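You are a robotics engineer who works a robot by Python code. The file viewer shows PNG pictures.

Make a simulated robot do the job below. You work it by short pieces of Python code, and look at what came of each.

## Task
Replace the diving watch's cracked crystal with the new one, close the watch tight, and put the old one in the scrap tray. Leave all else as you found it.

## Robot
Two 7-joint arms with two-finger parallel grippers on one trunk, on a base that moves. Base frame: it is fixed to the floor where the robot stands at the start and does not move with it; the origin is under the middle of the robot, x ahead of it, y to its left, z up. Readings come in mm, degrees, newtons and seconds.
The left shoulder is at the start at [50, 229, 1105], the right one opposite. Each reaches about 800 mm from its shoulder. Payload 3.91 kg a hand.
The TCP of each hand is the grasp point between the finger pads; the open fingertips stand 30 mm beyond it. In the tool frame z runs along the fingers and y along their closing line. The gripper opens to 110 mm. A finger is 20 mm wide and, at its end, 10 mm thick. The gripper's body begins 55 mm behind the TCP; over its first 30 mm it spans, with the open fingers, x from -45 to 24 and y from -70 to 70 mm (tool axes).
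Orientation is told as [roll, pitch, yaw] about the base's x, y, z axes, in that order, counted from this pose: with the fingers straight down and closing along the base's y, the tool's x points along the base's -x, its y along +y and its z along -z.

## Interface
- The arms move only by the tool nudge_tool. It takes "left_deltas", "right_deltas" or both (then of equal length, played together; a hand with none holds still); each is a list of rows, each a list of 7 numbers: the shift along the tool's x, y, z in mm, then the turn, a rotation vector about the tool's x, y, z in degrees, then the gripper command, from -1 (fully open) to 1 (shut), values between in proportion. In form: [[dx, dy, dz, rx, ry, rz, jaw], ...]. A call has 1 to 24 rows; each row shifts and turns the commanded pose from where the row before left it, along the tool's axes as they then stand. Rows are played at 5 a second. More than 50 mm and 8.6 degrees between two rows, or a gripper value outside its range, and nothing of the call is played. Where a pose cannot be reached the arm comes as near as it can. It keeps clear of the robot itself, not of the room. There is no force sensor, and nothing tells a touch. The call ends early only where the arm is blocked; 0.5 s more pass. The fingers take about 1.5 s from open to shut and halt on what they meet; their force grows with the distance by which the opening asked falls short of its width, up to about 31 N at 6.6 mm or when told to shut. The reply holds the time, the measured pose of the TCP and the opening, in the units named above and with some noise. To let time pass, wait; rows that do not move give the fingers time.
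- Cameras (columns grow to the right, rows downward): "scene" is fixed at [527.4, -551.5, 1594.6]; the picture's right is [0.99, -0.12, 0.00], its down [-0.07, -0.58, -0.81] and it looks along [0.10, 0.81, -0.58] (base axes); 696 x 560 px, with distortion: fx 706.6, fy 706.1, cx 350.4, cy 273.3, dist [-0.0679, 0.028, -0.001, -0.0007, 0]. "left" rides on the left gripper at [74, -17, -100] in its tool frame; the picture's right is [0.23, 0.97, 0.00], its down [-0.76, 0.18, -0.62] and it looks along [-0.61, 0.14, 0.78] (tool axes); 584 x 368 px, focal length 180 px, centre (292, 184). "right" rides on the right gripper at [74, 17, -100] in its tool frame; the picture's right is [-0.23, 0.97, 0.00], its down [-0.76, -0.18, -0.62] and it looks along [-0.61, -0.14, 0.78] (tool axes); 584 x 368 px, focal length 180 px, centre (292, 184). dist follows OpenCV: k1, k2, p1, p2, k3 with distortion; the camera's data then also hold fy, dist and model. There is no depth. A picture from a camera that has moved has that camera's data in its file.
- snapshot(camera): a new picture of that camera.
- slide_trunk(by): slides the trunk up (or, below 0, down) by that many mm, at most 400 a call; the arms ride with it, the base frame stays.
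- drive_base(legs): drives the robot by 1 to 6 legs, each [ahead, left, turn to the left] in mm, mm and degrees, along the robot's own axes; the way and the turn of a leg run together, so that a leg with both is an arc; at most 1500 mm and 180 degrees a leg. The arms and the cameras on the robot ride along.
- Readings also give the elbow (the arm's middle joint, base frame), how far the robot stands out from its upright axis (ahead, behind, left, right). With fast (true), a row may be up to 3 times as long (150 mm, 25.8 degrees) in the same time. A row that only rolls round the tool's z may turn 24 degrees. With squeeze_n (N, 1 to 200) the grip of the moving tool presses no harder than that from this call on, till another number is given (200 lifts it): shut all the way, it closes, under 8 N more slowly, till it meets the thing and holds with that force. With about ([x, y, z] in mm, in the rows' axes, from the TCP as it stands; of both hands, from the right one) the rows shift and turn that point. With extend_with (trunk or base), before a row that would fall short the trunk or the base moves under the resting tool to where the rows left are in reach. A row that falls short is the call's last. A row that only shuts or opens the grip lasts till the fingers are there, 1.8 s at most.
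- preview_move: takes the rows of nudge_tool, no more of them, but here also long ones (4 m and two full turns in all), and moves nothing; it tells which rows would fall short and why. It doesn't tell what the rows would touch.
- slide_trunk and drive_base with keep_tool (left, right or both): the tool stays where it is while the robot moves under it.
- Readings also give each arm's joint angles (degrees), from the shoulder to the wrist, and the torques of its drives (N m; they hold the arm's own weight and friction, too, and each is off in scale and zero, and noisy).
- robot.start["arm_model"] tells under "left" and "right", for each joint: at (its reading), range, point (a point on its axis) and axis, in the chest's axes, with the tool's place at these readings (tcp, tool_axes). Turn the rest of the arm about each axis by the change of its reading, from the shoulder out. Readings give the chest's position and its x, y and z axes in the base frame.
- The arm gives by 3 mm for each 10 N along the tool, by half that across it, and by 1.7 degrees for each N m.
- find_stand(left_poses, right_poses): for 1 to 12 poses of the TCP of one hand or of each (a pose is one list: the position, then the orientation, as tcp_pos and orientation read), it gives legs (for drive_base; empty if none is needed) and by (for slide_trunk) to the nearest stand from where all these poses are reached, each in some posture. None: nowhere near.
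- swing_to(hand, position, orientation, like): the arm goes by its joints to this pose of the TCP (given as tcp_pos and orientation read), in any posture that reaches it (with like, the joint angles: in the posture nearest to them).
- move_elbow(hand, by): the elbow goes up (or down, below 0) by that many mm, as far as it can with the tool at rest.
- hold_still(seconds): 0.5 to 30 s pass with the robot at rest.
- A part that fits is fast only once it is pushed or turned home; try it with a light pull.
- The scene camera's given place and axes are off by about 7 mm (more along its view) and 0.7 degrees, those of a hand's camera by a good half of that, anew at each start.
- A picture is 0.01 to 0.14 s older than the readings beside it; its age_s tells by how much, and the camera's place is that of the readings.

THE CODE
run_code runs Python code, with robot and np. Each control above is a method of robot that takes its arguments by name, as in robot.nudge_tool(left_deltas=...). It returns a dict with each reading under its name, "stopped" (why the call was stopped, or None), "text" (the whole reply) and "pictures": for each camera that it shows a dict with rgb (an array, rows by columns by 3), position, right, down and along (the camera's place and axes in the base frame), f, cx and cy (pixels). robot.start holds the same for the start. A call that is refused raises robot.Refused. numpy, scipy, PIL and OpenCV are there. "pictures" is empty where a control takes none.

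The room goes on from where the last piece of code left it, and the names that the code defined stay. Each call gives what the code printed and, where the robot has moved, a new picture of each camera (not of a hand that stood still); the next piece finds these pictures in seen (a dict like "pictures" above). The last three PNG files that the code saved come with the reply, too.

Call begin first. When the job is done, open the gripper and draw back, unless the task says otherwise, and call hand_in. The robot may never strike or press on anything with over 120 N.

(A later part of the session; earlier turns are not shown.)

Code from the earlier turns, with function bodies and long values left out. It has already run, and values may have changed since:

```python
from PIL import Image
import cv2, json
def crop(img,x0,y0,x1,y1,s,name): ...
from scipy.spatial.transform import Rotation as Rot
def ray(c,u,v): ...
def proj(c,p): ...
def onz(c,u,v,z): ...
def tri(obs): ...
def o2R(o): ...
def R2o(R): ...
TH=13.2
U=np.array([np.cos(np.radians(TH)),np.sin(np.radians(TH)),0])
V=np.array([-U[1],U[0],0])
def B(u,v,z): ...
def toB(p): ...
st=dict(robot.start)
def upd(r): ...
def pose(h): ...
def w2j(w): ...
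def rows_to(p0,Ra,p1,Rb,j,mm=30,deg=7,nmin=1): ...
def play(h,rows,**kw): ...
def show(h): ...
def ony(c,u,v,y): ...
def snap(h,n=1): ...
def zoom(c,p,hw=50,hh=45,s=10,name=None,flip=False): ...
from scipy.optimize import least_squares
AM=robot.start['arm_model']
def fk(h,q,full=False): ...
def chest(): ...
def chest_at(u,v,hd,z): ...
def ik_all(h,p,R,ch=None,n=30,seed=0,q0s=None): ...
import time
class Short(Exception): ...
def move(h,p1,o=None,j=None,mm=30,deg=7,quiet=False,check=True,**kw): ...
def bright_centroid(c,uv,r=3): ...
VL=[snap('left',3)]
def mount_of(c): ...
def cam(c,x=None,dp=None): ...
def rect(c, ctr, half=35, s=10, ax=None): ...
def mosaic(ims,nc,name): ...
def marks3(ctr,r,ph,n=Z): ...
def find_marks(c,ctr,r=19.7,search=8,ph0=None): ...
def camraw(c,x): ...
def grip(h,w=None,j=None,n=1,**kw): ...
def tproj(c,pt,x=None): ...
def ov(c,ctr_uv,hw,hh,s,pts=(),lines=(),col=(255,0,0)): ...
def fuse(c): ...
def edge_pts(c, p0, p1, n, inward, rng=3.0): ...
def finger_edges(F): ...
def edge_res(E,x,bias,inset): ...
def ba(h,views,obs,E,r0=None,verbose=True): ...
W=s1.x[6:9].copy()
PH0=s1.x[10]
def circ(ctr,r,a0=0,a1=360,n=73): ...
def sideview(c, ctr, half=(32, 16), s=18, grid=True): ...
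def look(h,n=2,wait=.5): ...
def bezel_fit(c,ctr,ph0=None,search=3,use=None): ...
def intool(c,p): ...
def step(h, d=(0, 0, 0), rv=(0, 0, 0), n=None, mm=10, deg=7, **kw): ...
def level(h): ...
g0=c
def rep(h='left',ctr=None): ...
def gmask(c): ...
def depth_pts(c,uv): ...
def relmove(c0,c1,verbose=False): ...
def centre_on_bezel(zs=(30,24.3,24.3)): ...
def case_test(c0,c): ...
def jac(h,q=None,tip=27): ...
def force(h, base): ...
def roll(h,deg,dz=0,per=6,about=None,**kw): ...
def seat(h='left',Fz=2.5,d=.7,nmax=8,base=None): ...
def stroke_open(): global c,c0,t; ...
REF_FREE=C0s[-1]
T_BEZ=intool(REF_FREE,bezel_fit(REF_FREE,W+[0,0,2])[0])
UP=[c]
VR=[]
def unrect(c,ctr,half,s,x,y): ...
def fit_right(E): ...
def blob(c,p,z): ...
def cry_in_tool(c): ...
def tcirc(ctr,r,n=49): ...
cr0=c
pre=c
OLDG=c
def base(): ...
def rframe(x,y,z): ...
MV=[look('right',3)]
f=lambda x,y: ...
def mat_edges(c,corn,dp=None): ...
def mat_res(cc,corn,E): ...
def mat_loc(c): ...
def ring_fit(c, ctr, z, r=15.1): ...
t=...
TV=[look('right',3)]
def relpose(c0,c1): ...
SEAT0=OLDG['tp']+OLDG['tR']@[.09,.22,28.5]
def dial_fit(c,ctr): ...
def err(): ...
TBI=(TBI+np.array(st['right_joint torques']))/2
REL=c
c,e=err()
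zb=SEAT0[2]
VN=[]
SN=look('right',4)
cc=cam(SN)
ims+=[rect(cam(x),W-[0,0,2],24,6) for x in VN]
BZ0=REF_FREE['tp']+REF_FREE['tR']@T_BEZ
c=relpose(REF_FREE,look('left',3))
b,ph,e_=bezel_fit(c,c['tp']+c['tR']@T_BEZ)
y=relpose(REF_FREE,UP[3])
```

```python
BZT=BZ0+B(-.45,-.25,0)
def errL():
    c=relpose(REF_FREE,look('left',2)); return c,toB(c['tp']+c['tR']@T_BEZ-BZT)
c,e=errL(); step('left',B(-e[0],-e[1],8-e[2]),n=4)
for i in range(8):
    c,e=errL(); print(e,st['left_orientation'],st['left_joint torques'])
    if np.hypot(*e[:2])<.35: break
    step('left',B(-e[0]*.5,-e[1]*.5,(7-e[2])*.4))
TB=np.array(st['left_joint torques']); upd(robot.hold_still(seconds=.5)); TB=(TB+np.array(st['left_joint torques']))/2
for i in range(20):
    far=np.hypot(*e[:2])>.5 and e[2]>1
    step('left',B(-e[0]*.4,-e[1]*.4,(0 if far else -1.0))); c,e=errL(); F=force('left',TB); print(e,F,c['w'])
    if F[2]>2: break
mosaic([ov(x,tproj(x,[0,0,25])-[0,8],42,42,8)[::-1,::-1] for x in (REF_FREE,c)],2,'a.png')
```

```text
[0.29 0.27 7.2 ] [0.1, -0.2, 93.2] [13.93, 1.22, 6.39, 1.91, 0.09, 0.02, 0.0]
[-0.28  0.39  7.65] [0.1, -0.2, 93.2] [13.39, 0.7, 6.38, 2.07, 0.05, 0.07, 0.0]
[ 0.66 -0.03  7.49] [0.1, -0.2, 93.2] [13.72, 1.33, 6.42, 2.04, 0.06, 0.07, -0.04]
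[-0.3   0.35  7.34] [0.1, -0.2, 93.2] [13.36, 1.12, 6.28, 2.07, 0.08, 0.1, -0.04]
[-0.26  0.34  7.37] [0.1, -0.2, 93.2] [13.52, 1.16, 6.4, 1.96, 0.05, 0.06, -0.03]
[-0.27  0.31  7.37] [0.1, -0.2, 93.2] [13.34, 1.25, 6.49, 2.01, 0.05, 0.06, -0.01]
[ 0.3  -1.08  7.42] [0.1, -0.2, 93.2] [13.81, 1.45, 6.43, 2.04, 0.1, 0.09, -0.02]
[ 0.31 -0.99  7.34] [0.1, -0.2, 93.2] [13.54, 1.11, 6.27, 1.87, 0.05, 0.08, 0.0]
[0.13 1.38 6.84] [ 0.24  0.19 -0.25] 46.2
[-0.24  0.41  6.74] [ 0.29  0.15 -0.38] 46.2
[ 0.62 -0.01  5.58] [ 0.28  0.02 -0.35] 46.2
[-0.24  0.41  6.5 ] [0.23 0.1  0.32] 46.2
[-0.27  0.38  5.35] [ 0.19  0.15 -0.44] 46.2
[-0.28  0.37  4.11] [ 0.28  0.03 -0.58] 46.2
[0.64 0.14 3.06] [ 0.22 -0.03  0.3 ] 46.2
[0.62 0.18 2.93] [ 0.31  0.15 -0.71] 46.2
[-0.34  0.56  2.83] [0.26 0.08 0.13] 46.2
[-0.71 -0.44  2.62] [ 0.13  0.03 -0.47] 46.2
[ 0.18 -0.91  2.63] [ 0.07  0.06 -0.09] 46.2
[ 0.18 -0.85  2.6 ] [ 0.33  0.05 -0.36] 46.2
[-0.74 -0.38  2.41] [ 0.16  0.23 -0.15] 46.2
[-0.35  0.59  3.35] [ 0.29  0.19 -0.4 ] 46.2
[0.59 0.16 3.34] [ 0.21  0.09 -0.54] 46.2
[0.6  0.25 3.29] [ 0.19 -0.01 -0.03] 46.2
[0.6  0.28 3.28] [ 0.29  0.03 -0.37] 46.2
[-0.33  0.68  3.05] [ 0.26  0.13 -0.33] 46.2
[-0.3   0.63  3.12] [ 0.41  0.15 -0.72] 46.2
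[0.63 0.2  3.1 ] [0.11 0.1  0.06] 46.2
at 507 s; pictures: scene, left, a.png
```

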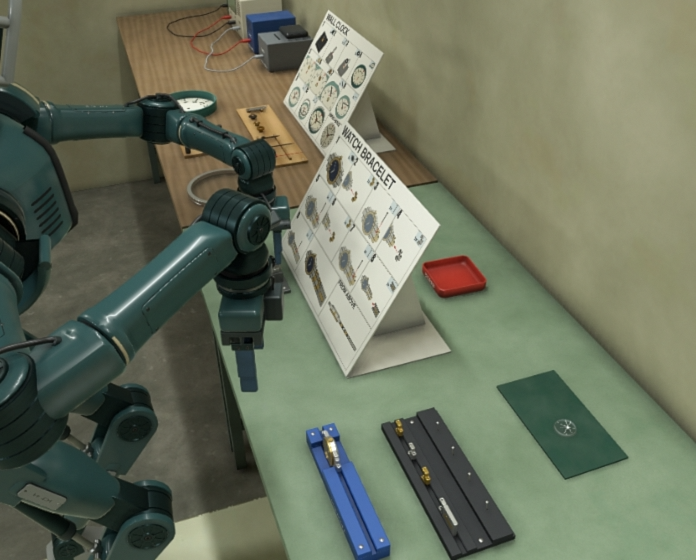

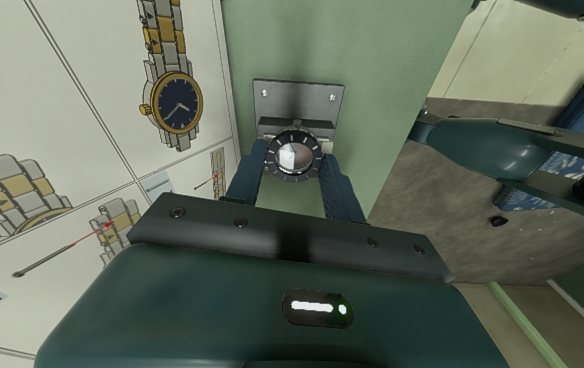

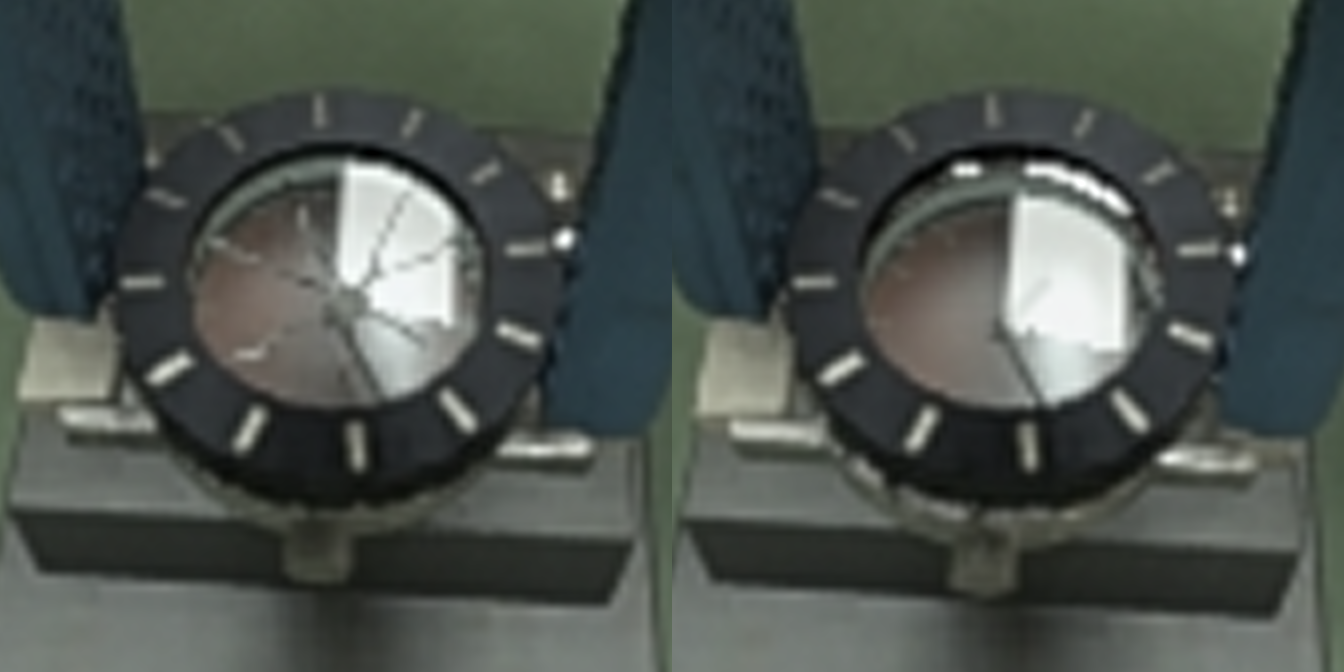

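```python
for i in range(10):
    g=.3 if np.hypot(*e[:2])>.55 else 0
    step('left',B(-e[0]*g,-e[1]*g,-.9)); c,e=errL(); F=force('left',TB); print(e,F,c['w'])
    if F[2]>2.5: break
mosaic([ov(x,tproj(x,[0,0,25])-[0,8],42,42,8)[::-1,::-1] for x in (REF_FREE,c)],2,'a.png')
```

```text
[0.47 0.19 1.85] [-0.12  0.11 -0.81] 46.2
[0.49 0.24 0.79] [ 0.17  0.1  -0.3 ] 46.2
[0.04 0.2  0.04] [-0.78 -0.1   0.56] 46.2
[ 0.07  0.2  -0.03] [-1.19  0.12  0.56] 46.2
[0.03 0.21 0.02] [-0.14  0.25  2.46] 46.2
[ 0.03  0.21 -0.01] [-0.25  0.45  3.85] 46.2
at 512 s; pictures: scene, left, a.png
```

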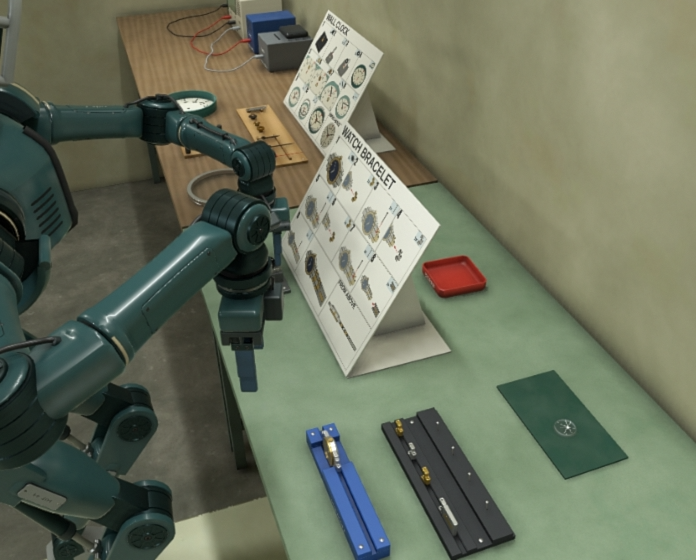

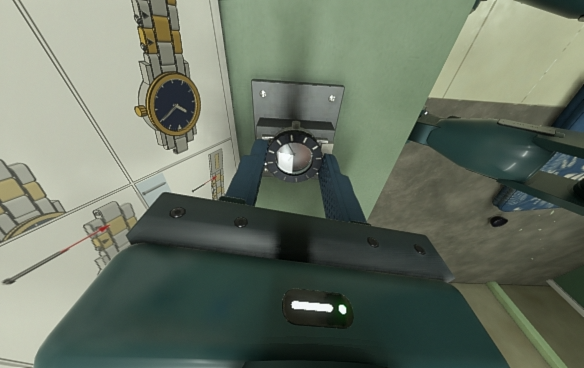

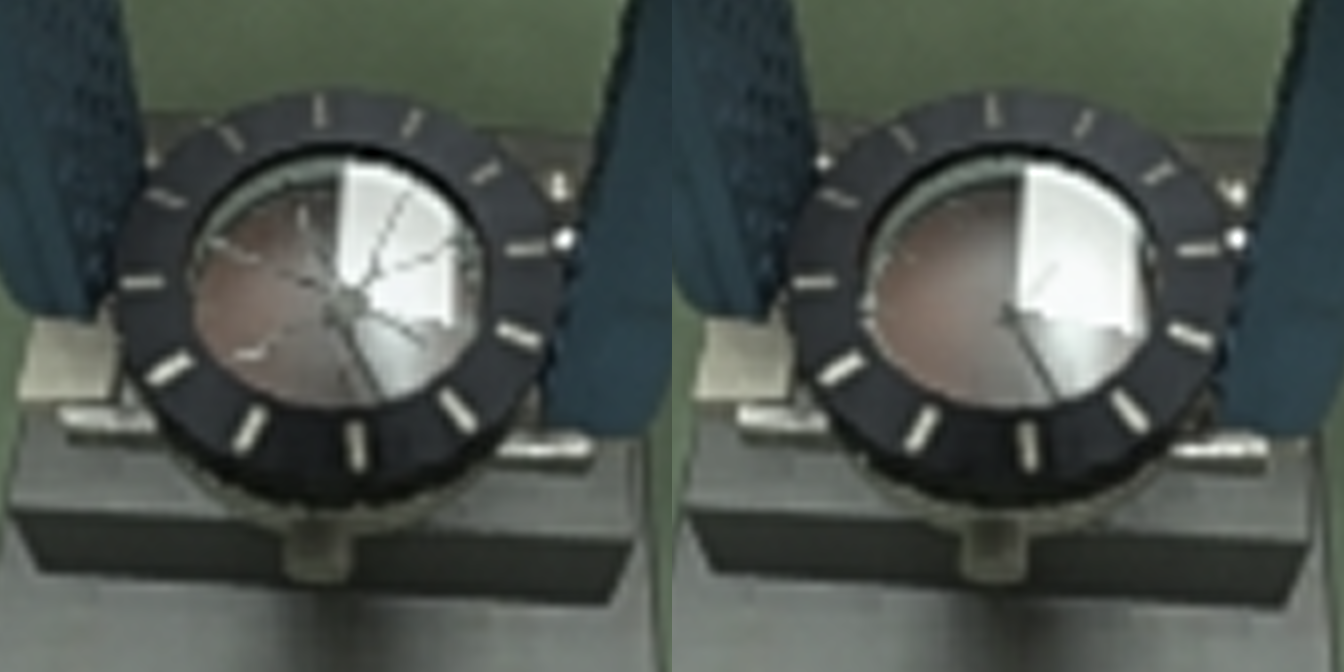

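```python
TOT=0
for d in (30,70,105,105):
    roll('left',-d,dz=-.5*d/310,per=5,about=T_BEZ); TOT+=d; c=rep(); print('   F',force('left',TB))
    if abs(st['left_joint torques'][6])>.2: break
```

```text
yaw 49.8 rp [ 0.06 -0.1 ] w 46.2 in tool [-0.3  -0.1  24.23] bezel-W [-0.11  0.29  2.46] ph 8.9 e 0.07 tq7 -0.04 q7 118.0
   F [-2.84  1.49  5.57]
yaw -19.9 rp [ 0.19 -0.19] w 46.2 in tool [-0.27 -0.15 24.19] bezel-W [0.13 0.23 1.63] ph -0.8 e 0.03 tq7 -0.05 q7 48.8
   F [-2.97  0.86  4.34]
yaw -125.1 rp [ 0.31 -0.05] w 46.2 in tool [-0.4  -0.12 24.35] bezel-W [0.72 0.27 1.35] ph 14.0 e 0.05 tq7 -0.04 q7 -56.0
   F [-0.37  1.37  4.31]
yaw -230.0 rp [ 0.23 -0.04] w 46.2 in tool [-0.38 -0.07 24.33] bezel-W [0.35 0.17 1.25] ph -1.0 e 0.06 tq7 -0.03 q7 -161.1
   F [-1.13  0.4   4.08]
at 528 s; pictures: scene, left
```

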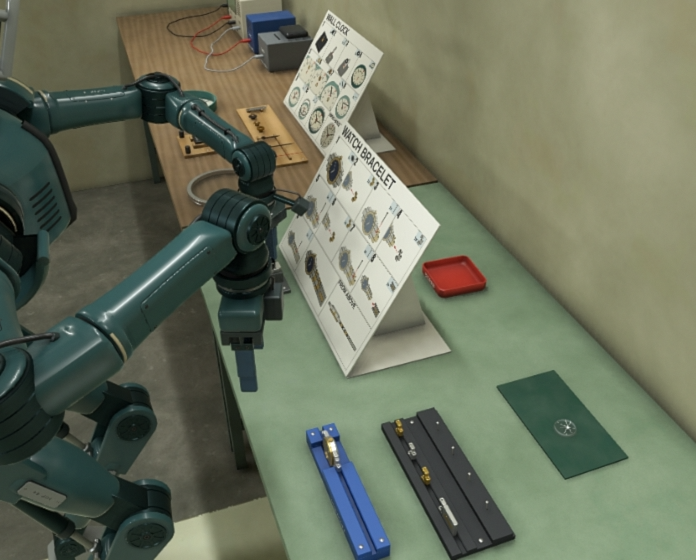

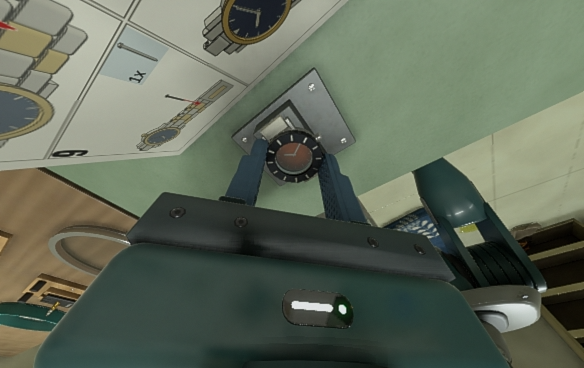

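```python
def bez_h(c):
    y=relpose(g0,c); b,ph,e_=bezel_fit(y,W+[0,0,.5]); b0=bezel_fit(g0,W,PH0)[0]; return toB(b-b0),round(ph,1),y['n']
print('above closed',bez_h(c))
def rewind(deg=310):
    global c,t
    step('left',[0,0,1.2]); grip('left',64); step('left',[0,0,10]); roll('left',deg,per=16)
    for zt_ in (29,24.3):
        c=look('left'); b,ph,e_=bezel_fit(c,W+[0,0,1]); step('left',b+[0,0,zt_]-c['tp'],n=2)
    for i in range(3):
        c=look('left'); b,ph,e_=bezel_fit(c,W+[0,0,1]); t=intool(c,b)
        if np.hypot(t[0],t[1])<.75 and abs(t[2]-24.2)<.8: break
        step('left',(b+[0,0,24.3]-c['tp'])*.6)
    grip('left',j=1,squeeze_n=200); c=rep(); t=intool(c,bezel_fit(c,W+[0,0,1])[0]); step('left',[0,0,-.8])
def close_stroke(parts):
    global c,TOT
    for d in parts:
        roll('left',-d,dz=-.7*d/310,per=5,about=t); TOT+=d; c=rep(); print('   total',TOT,'F',force('left',TB))
        if abs(st['left_joint torques'][6])>.18: print('torque rises'); return True
rewind(); close_stroke((105,105,100)); print('above closed',bez_h(c))
```

```text
above closed (array([ 0.49, -0.02,  1.47]), np.float64(-0.9), np.int64(120))
yaw 79.9 rp [0.03 0.14] w 46.3 in tool [-0.31 -0.12 25.1 ] bezel-W [ 0.24 -1.02  1.39] ph -0.9 e 0.05 tq7 -0.04 q7 147.5
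yaw -25.0 rp [0.01 0.11] w 46.3 in tool [-0.5  -0.11 25.4 ] bezel-W [ 0.85 -0.64  2.25] ph 14.2 e 0.04 tq7 -0.03 q7 43.6
   total 415 F [-1.37  1.88  2.85]
yaw -130.1 rp [-0.04  0.15] w 46.3 in tool [-0.63 -0.07 25.65] bezel-W [ 0.02 -0.19  0.02] ph -0.9 e 0.03 tq7 -0.05 q7 -61.0
   total 520 F [-0.07 -0.23  3.36]
yaw -230.2 rp [-0.02 -0.01] w 46.3 in tool [-0.61 -0.09 25.58] bezel-W [ 0.56 -0.18  0.4 ] ph 19.0 e 0.06 tq7 -0.04 q7 -160.9
   total 620 F [-2.53  1.18  3.13]
above closed (array([0.52, 0.12, 0.87]), np.float64(19.1), np.int64(120))
at 554 s; pictures: scene
```

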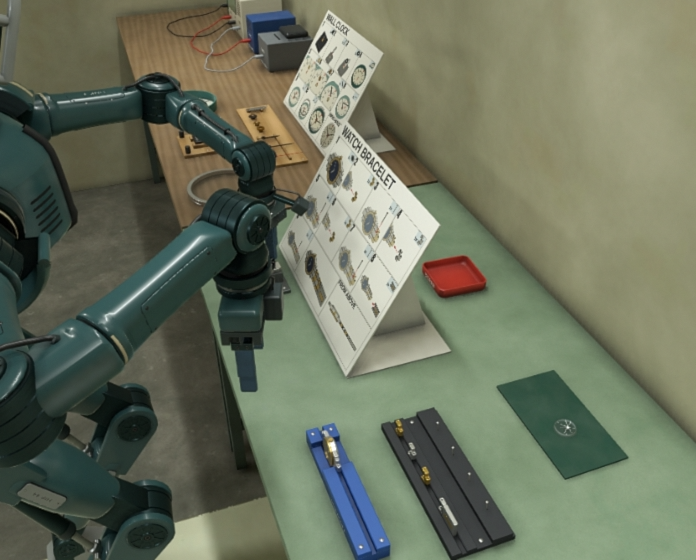

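```python
rewind(); hit=close_stroke((100,70,50,45,45)); 
if not hit: print('above closed',bez_h(c))
```

```text
yaw 79.9 rp [0.1  0.03] w 46.6 in tool [-0.76 -0.15 24.32] bezel-W [ 0.73 -0.74  0.54] ph 19.2 e 0.05 tq7 -0.04 q7 147.9
yaw -20.1 rp [0.03 0.01] w 46.6 in tool [-0.87 -0.18 24.51] bezel-W [ 0.81 -0.32  0.51] ph 9.3 e 0.03 tq7 0.01 q7 48.8
   total 720 F [-0.69 -2.36  2.28]
yaw -90.1 rp [ 0.16 -0.13] w 46.6 in tool [-1.09 -0.1  24.82] bezel-W [ 0.28 -0.13 -0.09] ph -0.7 e 0.03 tq7 -0.07 q7 -20.9
   total 790 F [-0.64 -0.74  2.56]
yaw -140.1 rp [0.18 0.01] w 46.6 in tool [-1.22 -0.06 24.97] bezel-W [ 0.72 -0.55 -0.07] ph 9.2 e 0.04 tq7 0.01 q7 -71.0
   total 840 F [ 0.02 -0.77  2.92]
yaw -185.0 rp [ 0.2  -0.06] w 46.6 in tool [-1.24 -0.08 25.09] bezel-W [ 0.02 -0.96 -0.09] ph 24.4 e 0.04 tq7 -0.05 q7 -115.9
   total 885 F [-0.4   0.14  1.82]
yaw -230.3 rp [ 0.13 -0.05] w 46.6 in tool [-1.01 -0.12 24.66] bezel-W [-0.62  0.43 -0.68] ph 9.1 e 0.03 tq7 0.02 q7 -160.9
   total 930 F [-0.43 -0.23  1.23]
above closed (array([0.37, 0.1 , 0.11]), np.float64(9.2), np.int64(120))
at 583 s; pictures: scene
```

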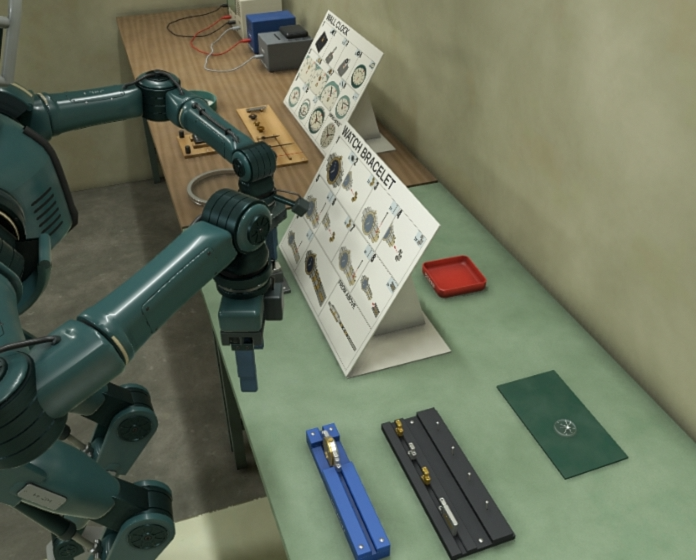

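```python
rewind()
for i in range(24):
    roll('left',-12,dz=-.03,per=4,about=t); TOT+=12; upd(robot.hold_still(seconds=.5)); tq=st['left_joint torques'][6]
    print(TOT,tq,st['left_orientation'],st['left_joint angles'][6])
    if tq<-.13 or tq>.12: break
c=rep(); print(force('left',TB))
```

```text
yaw 79.8 rp [-0.01 -0.03] w 46.3 in tool [ 0.21 -0.14 23.93] bezel-W [ 0.74 -0.55  1.02] ph 9.4 e 0.06 tq7 0.0 q7 148.4
942 0.01 [0.0, 0.0, 81.2] 136.5
954 -0.03 [0.0, -0.2, 69.2] 124.8
966 -0.04 [0.0, 0.0, 57.1] 112.6
978 0.02 [0.0, 0.1, 45.5] 101.0
990 -0.06 [0.2, 0.1, 32.9] 88.4
1002 -0.05 [0.2, 0.2, 21.0] 76.6
1014 -0.03 [0.0, 0.0, 9.3] 65.3
1026 -0.06 [0.2, 0.2, -2.5] 53.1
1038 -0.03 [0.0, 0.0, -14.8] 41.0
1050 -0.06 [0.0, 0.2, -26.7] 29.2
1062 -0.09 [-0.1, 0.4, -38.6] 17.2
1074 -0.3 [-0.2, 0.2, -50.6] 5.2
yaw -63.8 rp [-0.24  0.26] w 46.3 in tool [-0.11 -0.17 24.56] bezel-W [ 0.41  0.19 -0.29] ph 15.9 e 0.03 tq7 -0.28 q7 5.2
[-1.69  2.65 -1.13]
at 613 s; pictures: scene, left
```

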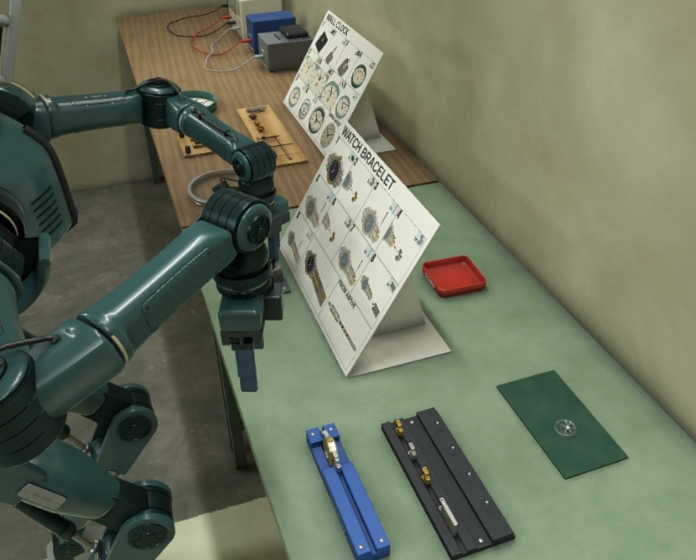

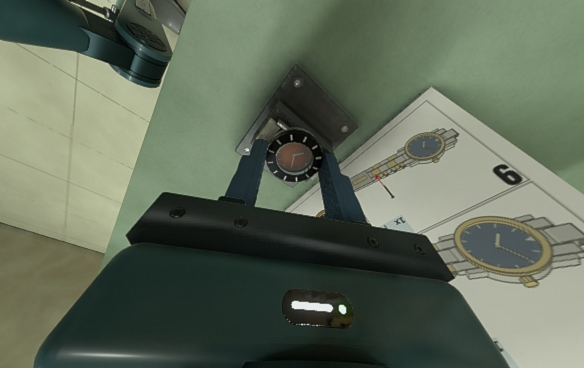

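```python
step('left',[0,0,-1.0])
for i in range(10):
    roll('left',-2,about=t); TOT+=2; c=rep(); tq=st['left_joint torques'][6]; print('   ',TOT,force('left',TB))
    if tq<-.6: break
zoom(cam(c),W,50,45,10,'a.png',True)
```

```text
yaw -65.7 rp [0.01 0.28] w 46.3 in tool [-0.08 -0.19 24.53] bezel-W [0.6  0.12 0.21] ph 14.0 e 0.04 tq7 -0.28 q7 3.4
    1076 [-2.    2.68  0.39]
yaw -67.8 rp [-0.02 -0.05] w 46.3 in tool [ 0.06 -0.19 24.53] bezel-W [0.48 0.04 0.32] ph 12.4 e 0.05 tq7 -0.3 q7 1.3
    1078 [-2.41  2.99  2.36]
yaw -69.5 rp [-0.1   0.09] w 46.3 in tool [ 0.26 -0.22 24.29] bezel-W [0.19 0.61 0.31] ph 10.8 e 0.05 tq7 -0.27 q7 -0.5
    1080 [-2.43  1.42  0.16]
yaw -71.6 rp [-0.2  0.2] w 46.3 in tool [ 0.29 -0.23 24.24] bezel-W [0.3  0.52 0.58] ph 8.7 e 0.05 tq7 -0.29 q7 -2.7
    1082 [-2.33  1.47  0.41]
yaw -74.0 rp [-0.09  0.16] w 46.2 in tool [ 0.68 -0.22 24.49] bezel-W [ 0.9  -0.04 -0.08] ph 7.8 e 0.04 tq7 -0.22 q7 -5.0
    1084 [-2.13  0.8   0.31]
yaw -75.7 rp [-0.09  0.05] w 46.4 in tool [ 1.17 -0.18 24.47] bezel-W [ 1.09  0.95 -0.09] ph 7.9 e 0.03 tq7 -0.18 q7 -6.7
    1086 [-0.   -1.51  0.19]
yaw -77.4 rp [-0.3  -0.01] w 46.4 in tool [ 0.71 -0.17 24.61] bezel-W [1.01 0.34 0.18] ph 7.8 e 0.07 tq7 -0.38 q7 -8.5
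    1088 [-2.44 -0.23  0.2 ]
yaw -78.9 rp [-0.12 -0.21] w 46.4 in tool [ 1.4  -0.21 24.39] bezel-W [0.18 0.59 0.29] ph 7.8 e 0.03 tq7 -0.53 q7 -10.0
    1090 [-2.91 -1.09 -0.12]
yaw -80.8 rp [-0.13 -0.23] w 46.4 in tool [ 1.25 -0.21 24.46] bezel-W [0.55 0.74 0.1 ] ph 7.7 e 0.05 tq7 -0.72 q7 -11.8
    1092 [-1.01 -0.36 -0.2 ]
at 623 s; pictures: scene, left, a.png
```

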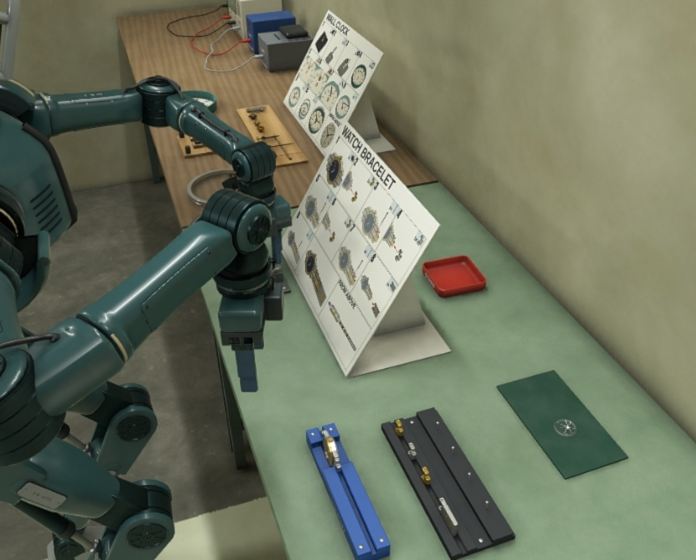

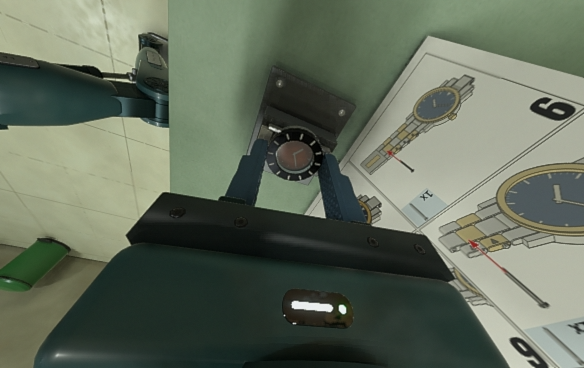

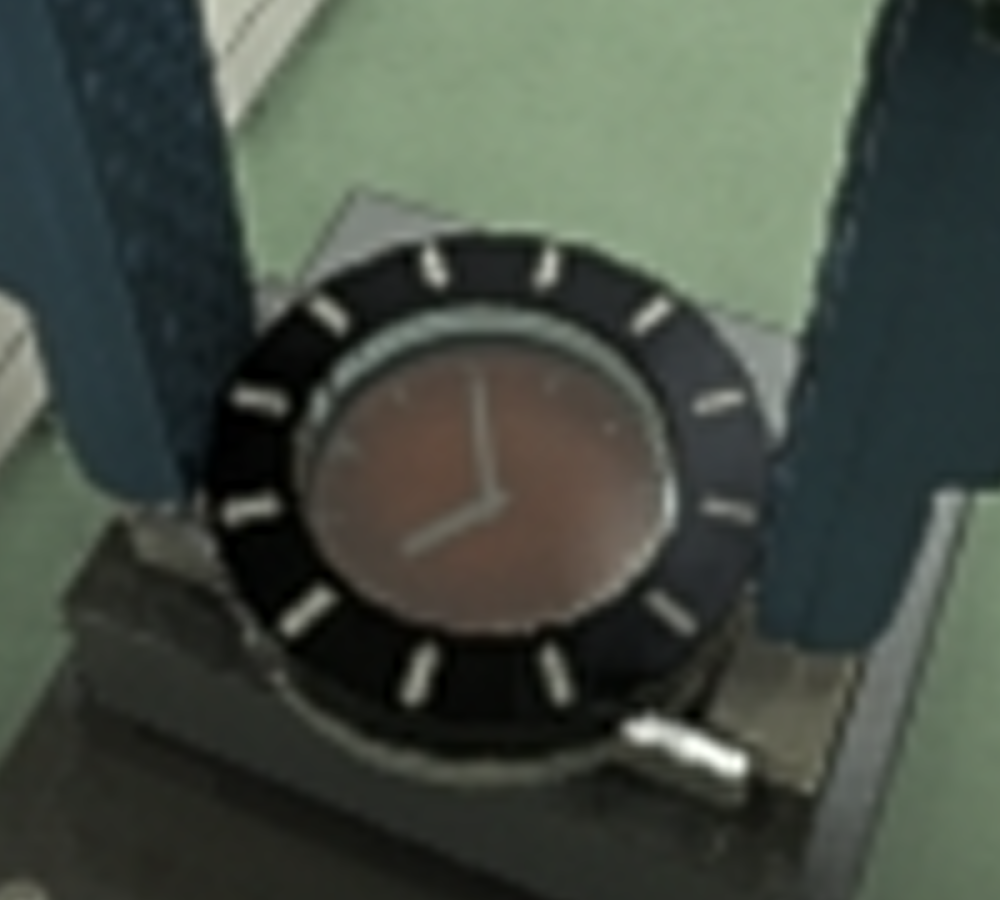

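```python
grip('left',64); c=rep(); step('left',[0,0,12]); roll('left',-149,per=16)
c=look('left',3); step('left',g0['tp']-c['tp'],n=4); c=look('left',4); print('above closed',bez_h(c)); CL=c
step('left',[0,0,25],mm=8); roll('left',230,per=16)
move('left',B(590,446,880),[0,-30,TH]); move('left',B(595,446,858),[0,-58,TH]); SC=look('left',4)
y=relpose(VL[9],SC)
a=sideview(cam(VL[9]),W-[0,0,8],(34,14),15); b=sideview(cam(y),W-[0,0,8],(34,14),15); Image.fromarray(np.vstack([a,b])).save('a.png')
move('left',B(590,446,880),[0,-30,TH]); move('left',B(608,446,875),[0,0,TH]); c=look('left',4); zoom(cam(c),W,50,45,10,'b.png',True); print(bezel_fit(c,W))
```

```text
yaw -81.8 rp [-0.08 -0.11] w 64.0 in tool [ 1.22 -0.22 24.69] bezel-W [ 0.47  0.52 -0.11] ph 8.0 e 0.05 tq7 0.0 q7 -12.8
above closed (array([0.5 , 0.03, 0.12]), np.float64(8.0), np.int64(120))
left pos [474.2 570.8 880. ] B [592.01 447.43 880.  ] ori [-0.3, -29.9, 13.0] w 64.0 q [88.5, 26.2, -98.9, 117.0, 54.3, -83.7, 95.1] elb [ 484.34  743.34 1088.3 ]
left pos [477.2 569.4 857.9] B [594.61 445.39 857.9 ] ori [0.3, -57.9, 12.9] w 64.0 q [82.9, 21.9, -112.8, 122.4, 15.1, -93.0, 112.6] elb [ 488.76  723.2  1054.9 ]
left pos [472.  568.1 881.3] B [589.26 445.31 881.3 ] ori [0.3, -30.1, 13.5] w 64.0 q [88.6, 25.7, -98.8, 117.1, 54.5, -84.6, 95.9] elb [ 483.55  743.94 1085.2 ]
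left pos [490.  570.8 875.7] B [607.4  443.83 875.7 ] ori [-0.3, -0.2, 13.1] w 64.0 q [86.4, 22.0, -91.6, 92.8, 86.5, -86.9, 71.1] elb [ 493.    723.33 1082.7 ]
(array([498.35, 575.91, 826.44]), np.float64(8.036839401183029), np.float64(0.050997721564215226))
at 640 s; pictures: scene, left, a.png, b.png
```

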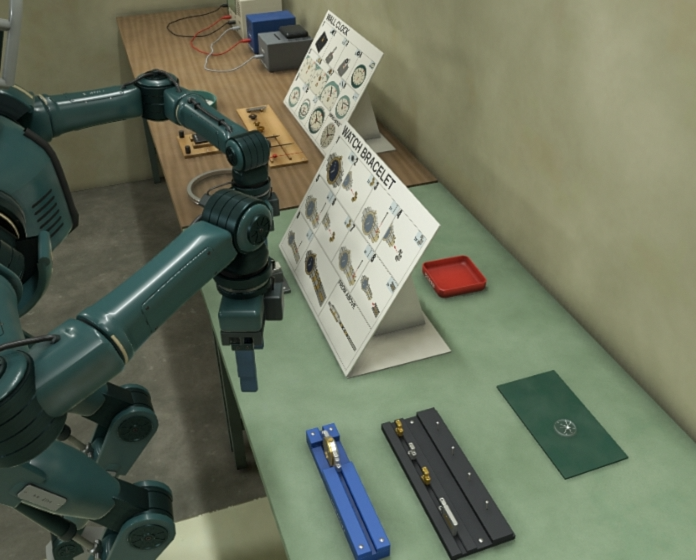

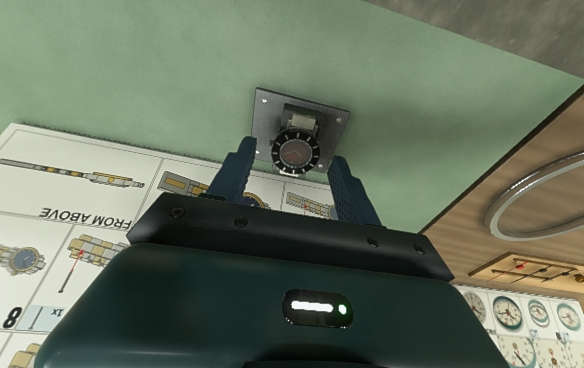

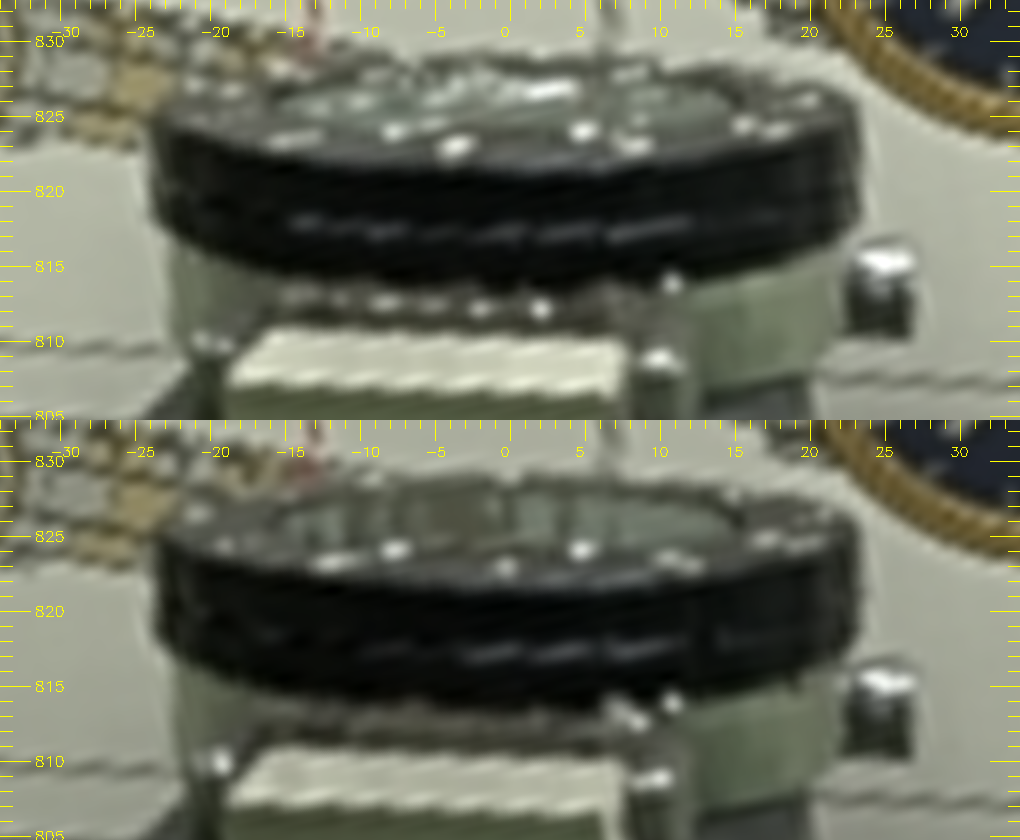

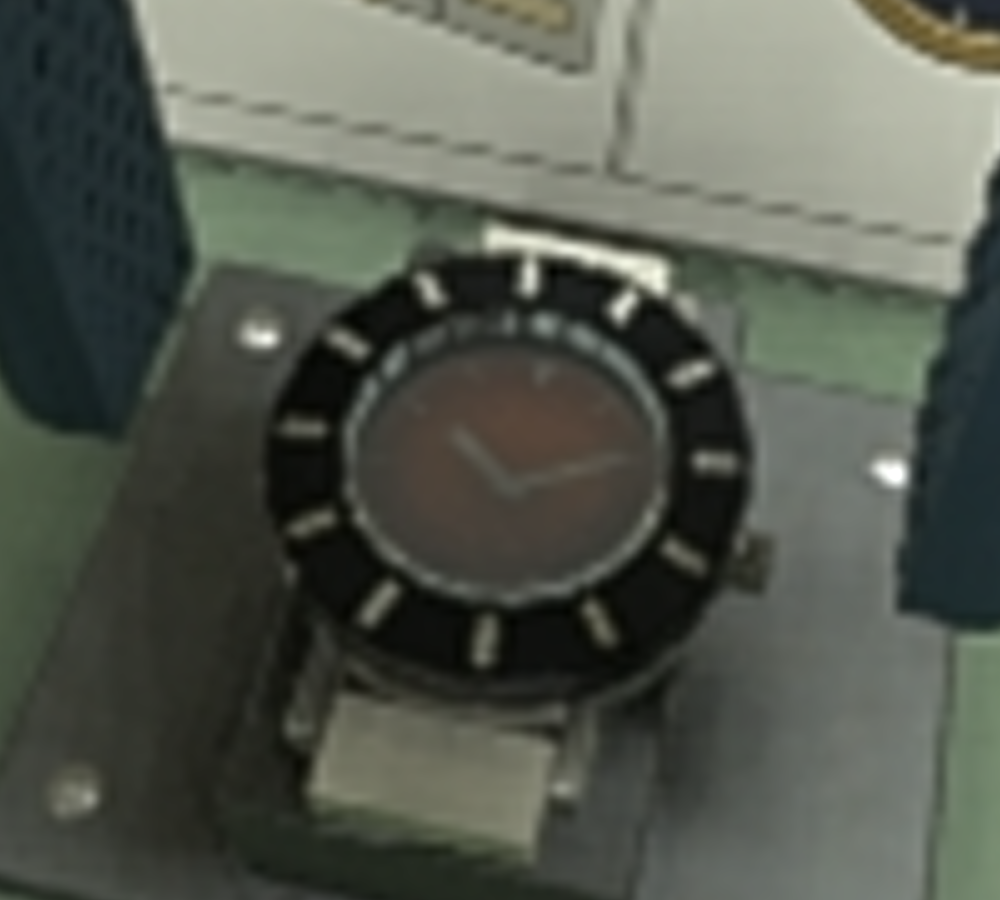

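```python
move('left',B(600,448,920),[0,0,TH]); move('left',B(560,560,960),[0,0,TH]); move('left',B(490,760,1000),[0,0,TH])
zr=800
ims=[]
for x in (TV[1],MV[0],MV[1],TV[2]):
    im=rect(cam(x),B(960,320,zr),90,3)
    for k in range(-80,81,20):
        cv2.line(im,(0,int((90-k)*3)),(8,int((90-k)*3)),(255,255,0),1); cv2.putText(im,str(960+k),(10,int((90-k)*3)+4),0,.4,(255,255,0),1)
        cv2.line(im,(int((90-k)*3),0),(int((90-k)*3),8),(255,255,0),1); cv2.putText(im,str(320+k),(int((90-k)*3)-12,20),0,.4,(255,255,0),1)
    ims.append(im)
mosaic(ims,2,'a.png')
a=cam(TV[2])
print('card bottom corner',toB(onz(a,437,33,782)))
o,d=ray(a,541,291); 
for v in (133,): p=o+d*(v-o@V)/(d@V); print('card top corner',toB(p))
print('wall',toB(onz(cam(TV[1]),380+500/5,770/5,782)))
crop(TV[2]['rgb'],380,0,584,330,3,'b.png')
```

```text
left pos [481.7 576.3 919.8] B [600.57 451.08 919.8 ] ori [-0.2, 0.2, 13.1] w 64.0 q [90.0, 23.6, -88.3, 95.5, 90.4, -91.6, 72.0] elb [ 486.17  732.74 1097.9 ]
left pos [417.  671.6 959.1] B [559.34 558.63 959.1 ] ori [0.2, -0.1, 13.0] w 64.0 q [96.1, 44.6, -86.1, 112.3, 97.0, -96.0, 68.3] elb [ 433.37  828.63 1114.6 ]
left pos [ 303.1  853.2 1000.4] B [ 489.92  761.44 1000.4 ] ori [0.0, -0.2, 13.4] w 64.0 q [98.3, 83.0, -79.4, 121.1, 100.7, -105.4, 40.1] elb [ 252.52  931.24 1105.5 ]
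card bottom corner [674.39 140.85 782.  ]
card top corner [ 822.84  133.   1042.65]
wall [1118.25  316.08  782.  ]
at 645 s; pictures: scene, left, a.png, b.png
```

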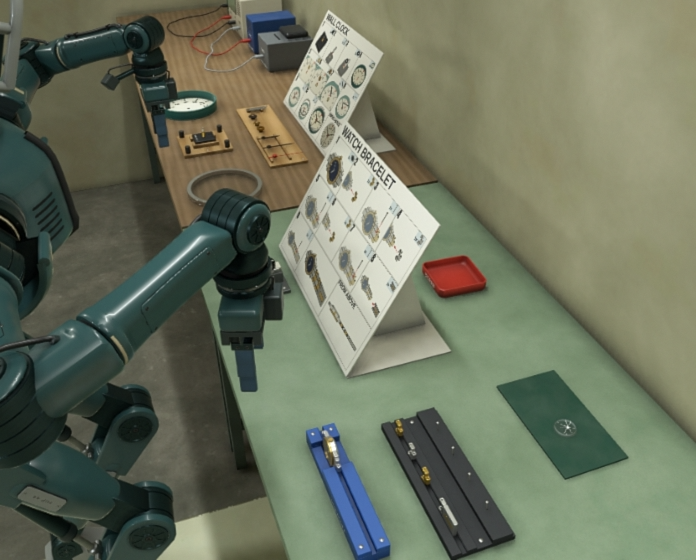

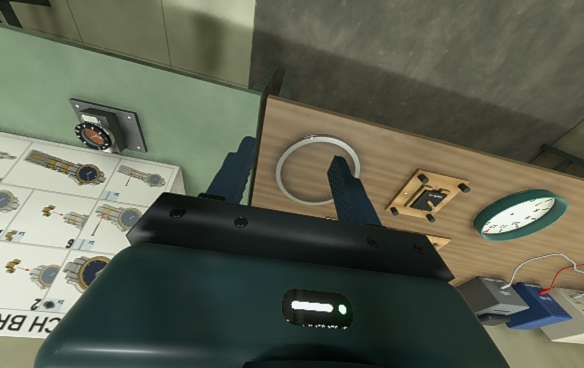

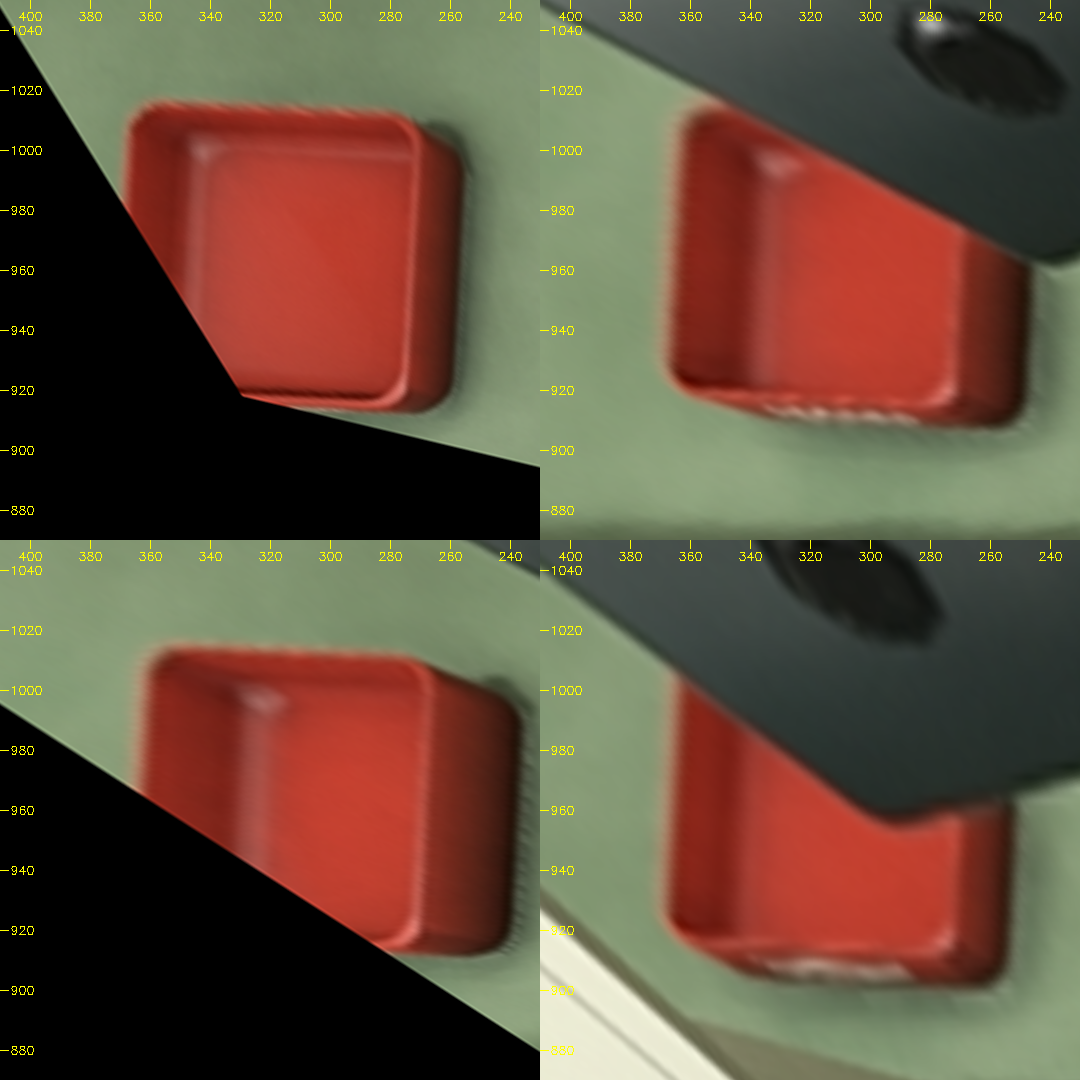

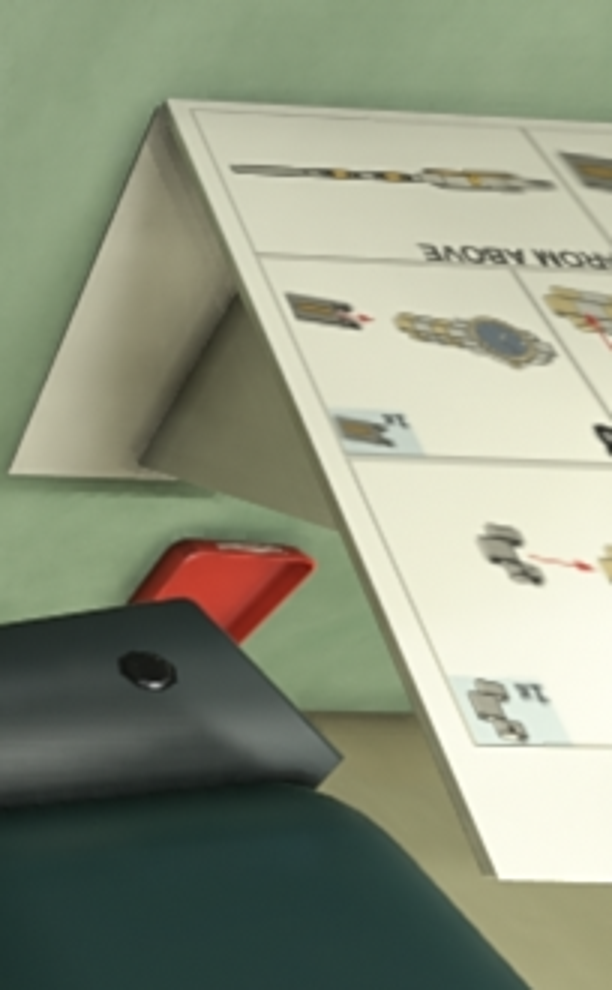

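```python
def card_dist(Pw):
    b=np.stack([Pw@U,Pw@V,Pw[:,2]],1); a0=np.array([674,782.]); a1=np.array([826,1047.]); d=a1-a0
    s=np.clip(((b[:,[0,2]]-a0)@d)/(d@d),0,1); q=a0+s[:,None]*d; dv=np.maximum(0,np.maximum(132-b[:,1],b[:,1]-562))
    return np.sqrt(((b[:,[0,2]]-q)**2).sum(1)+dv**2)
def seg(a,b,n=16): return a+(b-a)*np.linspace(0,1,n)[:,None]
def clearance(q,ch,h='right'):
    cp,cR=ch; tp,tR,pts=fk(h,q,True); pts=pts@cR.T+cp; tp=cR@tp+cp; tR=cR@tR
    parts={'upper':(seg(pts[1],pts[3]),55),'elbow':(pts[3:4],62),'fore':(np.vstack([seg(pts[3],pts[4],6),seg(pts[4],pts[5])]),45),'wrist':(seg(pts[5],pts[6],4),55),
           'body':(np.array([[x,y,z] for x in(-70,0,30) for y in(-70,0,70) for z in(-55,-90,-130)])@tR.T+tp,10),'cam':(np.array([[85,20,-115],[60,20,-140]])@tR.T+tp,35)}
    out={k:(card_dist(P).min()-r) for k,(P,r) in parts.items()}
    out['wall']=min(1115-(P@U).max()-r for P,r in parts.values())
    return out
def solve(p,R,ch,q0,ez=None,h='right'):
    cp,cR=ch; pl=cR.T@(np.array(p)-cp); Rl=cR.T@R; lo,hi=np.array(AM[h]['range']).T
    def f(q):
        tp,tR,pts=fk(h,q,True); r=np.r_[tp-pl,Rot.from_matrix(Rl.T@tR).as_rotvec(degrees=True)*3]
        return np.r_[r,.05*(pts[3,2]+cp[2]-ez)] if ez else np.r_[r,.01*(q-q0)]
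    s=least_squares(f,np.clip(q0,lo+.1,hi-.1),bounds=(lo,hi),max_nfev=25); return s.x,np.linalg.norm(s.fun[:6])
q0=np.array([92,40,-112,63,-80,72,-120.]); TP=B(972,312,818); t0=time.time()
for u in (270,310):
  for hd in (55,75):
    for v in (-20,50,120):
      for zc in (1102,1250):
        ch=chest_at(u,v,hd,zc); row=[]
        for ez in (zc-20,zc+60):
            q,e=solve(TP,o2R([0,0,TH+hd-20]),ch,q0,ez)
            if e<1: cl=clearance(q,ch); k=min(cl,key=cl.get); row.append(f'{k} {cl[k]:.0f} q {q.round()}')
        if row: print(u,hd,v,zc,' | '.join(row))
print(time.time()-t0)
```

```text
270 55 50 1102 fore -30 q [  87.   27. -125.   21.  -56.   75. -170.]
270 55 120 1102 fore -20 q [  86.   49. -104.   50.  -81.   75. -159.] | fore 13 q [ 100.   42. -141.   50.  -53.   64. -164.]
310 55 50 1102 fore -2 q [  87.   39. -106.   47.  -79.   75. -153.] | fore 23 q [ 100.   30. -147.   47.  -44.   62. -160.]
310 55 120 1102 fore 12 q [  85.   54. -101.   65.  -86.   75. -149.] | wall 35 q [ 106.   45. -143.   65.  -58.   60. -154.]
310 55 120 1250 wall 36 q [  81.   36. -139.   44.  -50.   49. -164.] | wall 36 q [  83.   34. -147.   44.  -41.   47. -166.]
310 75 -20 1102 fore 19 q [  84.   63. -101.   56.  -83.   75. -167.] | fore 35 q [ 106.   56. -144.   57.  -57.   63. -172.]
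310 75 50 1102 fore 28 q [  77.   77.  -92.   72.  -88.   76. -165.] | wall 36 q [ 117.   71. -147.   72.  -70.   63. -167.]
310 75 120 1102 fore 25 q [  23.   89.  -39.   83.  -89.   74. -166.] | fore 28 q [ 128.   88. -147.   83.  -87.   72. -166.]
310 75 120 1250 wall 36 q [  69.   75. -114.   67.  -76.   48. -172.]
6.459397077560425
at 645 s; pictures: none, as the robot has not moved
```

```python
def toR(p):
    X,Y,hd=st['robot x, y, heading']; return Rot.from_euler('z',-hd,degrees=True).apply(np.asarray(p)-[X,Y,0])
move('right',rframe(300,-300,1020),[0,0,TH-100]); HV=[look('right',2)]
move('right',rframe(260,-250,1020),[0,0,TH-120]); HV.append(look('right',2))
move('right',rframe(260,-420,1020),[0,0,TH-120]); HV.append(look('right',2))
for x,n in zip(HV,'abc'): print(toR(cam(x)['position'])); crop(x['rgb'],0,0,584,260,2.4,n+'.png')
```

```text
right pos [ 410.1  193.5 1021.3] B [ 443.45   94.74 1021.3 ] ori [0.2, -0.2, -87.1] w 70.2 q [135.0, 78.6, -112.3, 132.8, -69.1, 100.4, -25.6] elb [ 257.98 -132.41 1150.2 ]
right pos [ 357.3  231.8 1020.2] B [ 400.79  144.09 1020.2 ] ori [0.2, 0.1, -107.0] w 70.2 q [136.4, 73.9, -109.5, 142.5, -62.7, 95.6, 7.6] elb [ 271.32 -122.39 1170.3 ]
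right pos [ 395.1   64.5 1020.1] B [ 399.39  -27.43 1020.1 ] ori [0.0, 0.0, -106.7] w 70.2 q [117.9, 102.5, -90.0, 128.0, -77.1, 114.9, -32.0] elb [ 151.41 -139.66 1080.4 ]
[ 331.45 -232.04 1117.73]
[ 309.92 -196.89 1116.97]
[ 308.44 -368.58 1117.22]
at 652 s; pictures: scene, right, a.png, b.png, c.png
```

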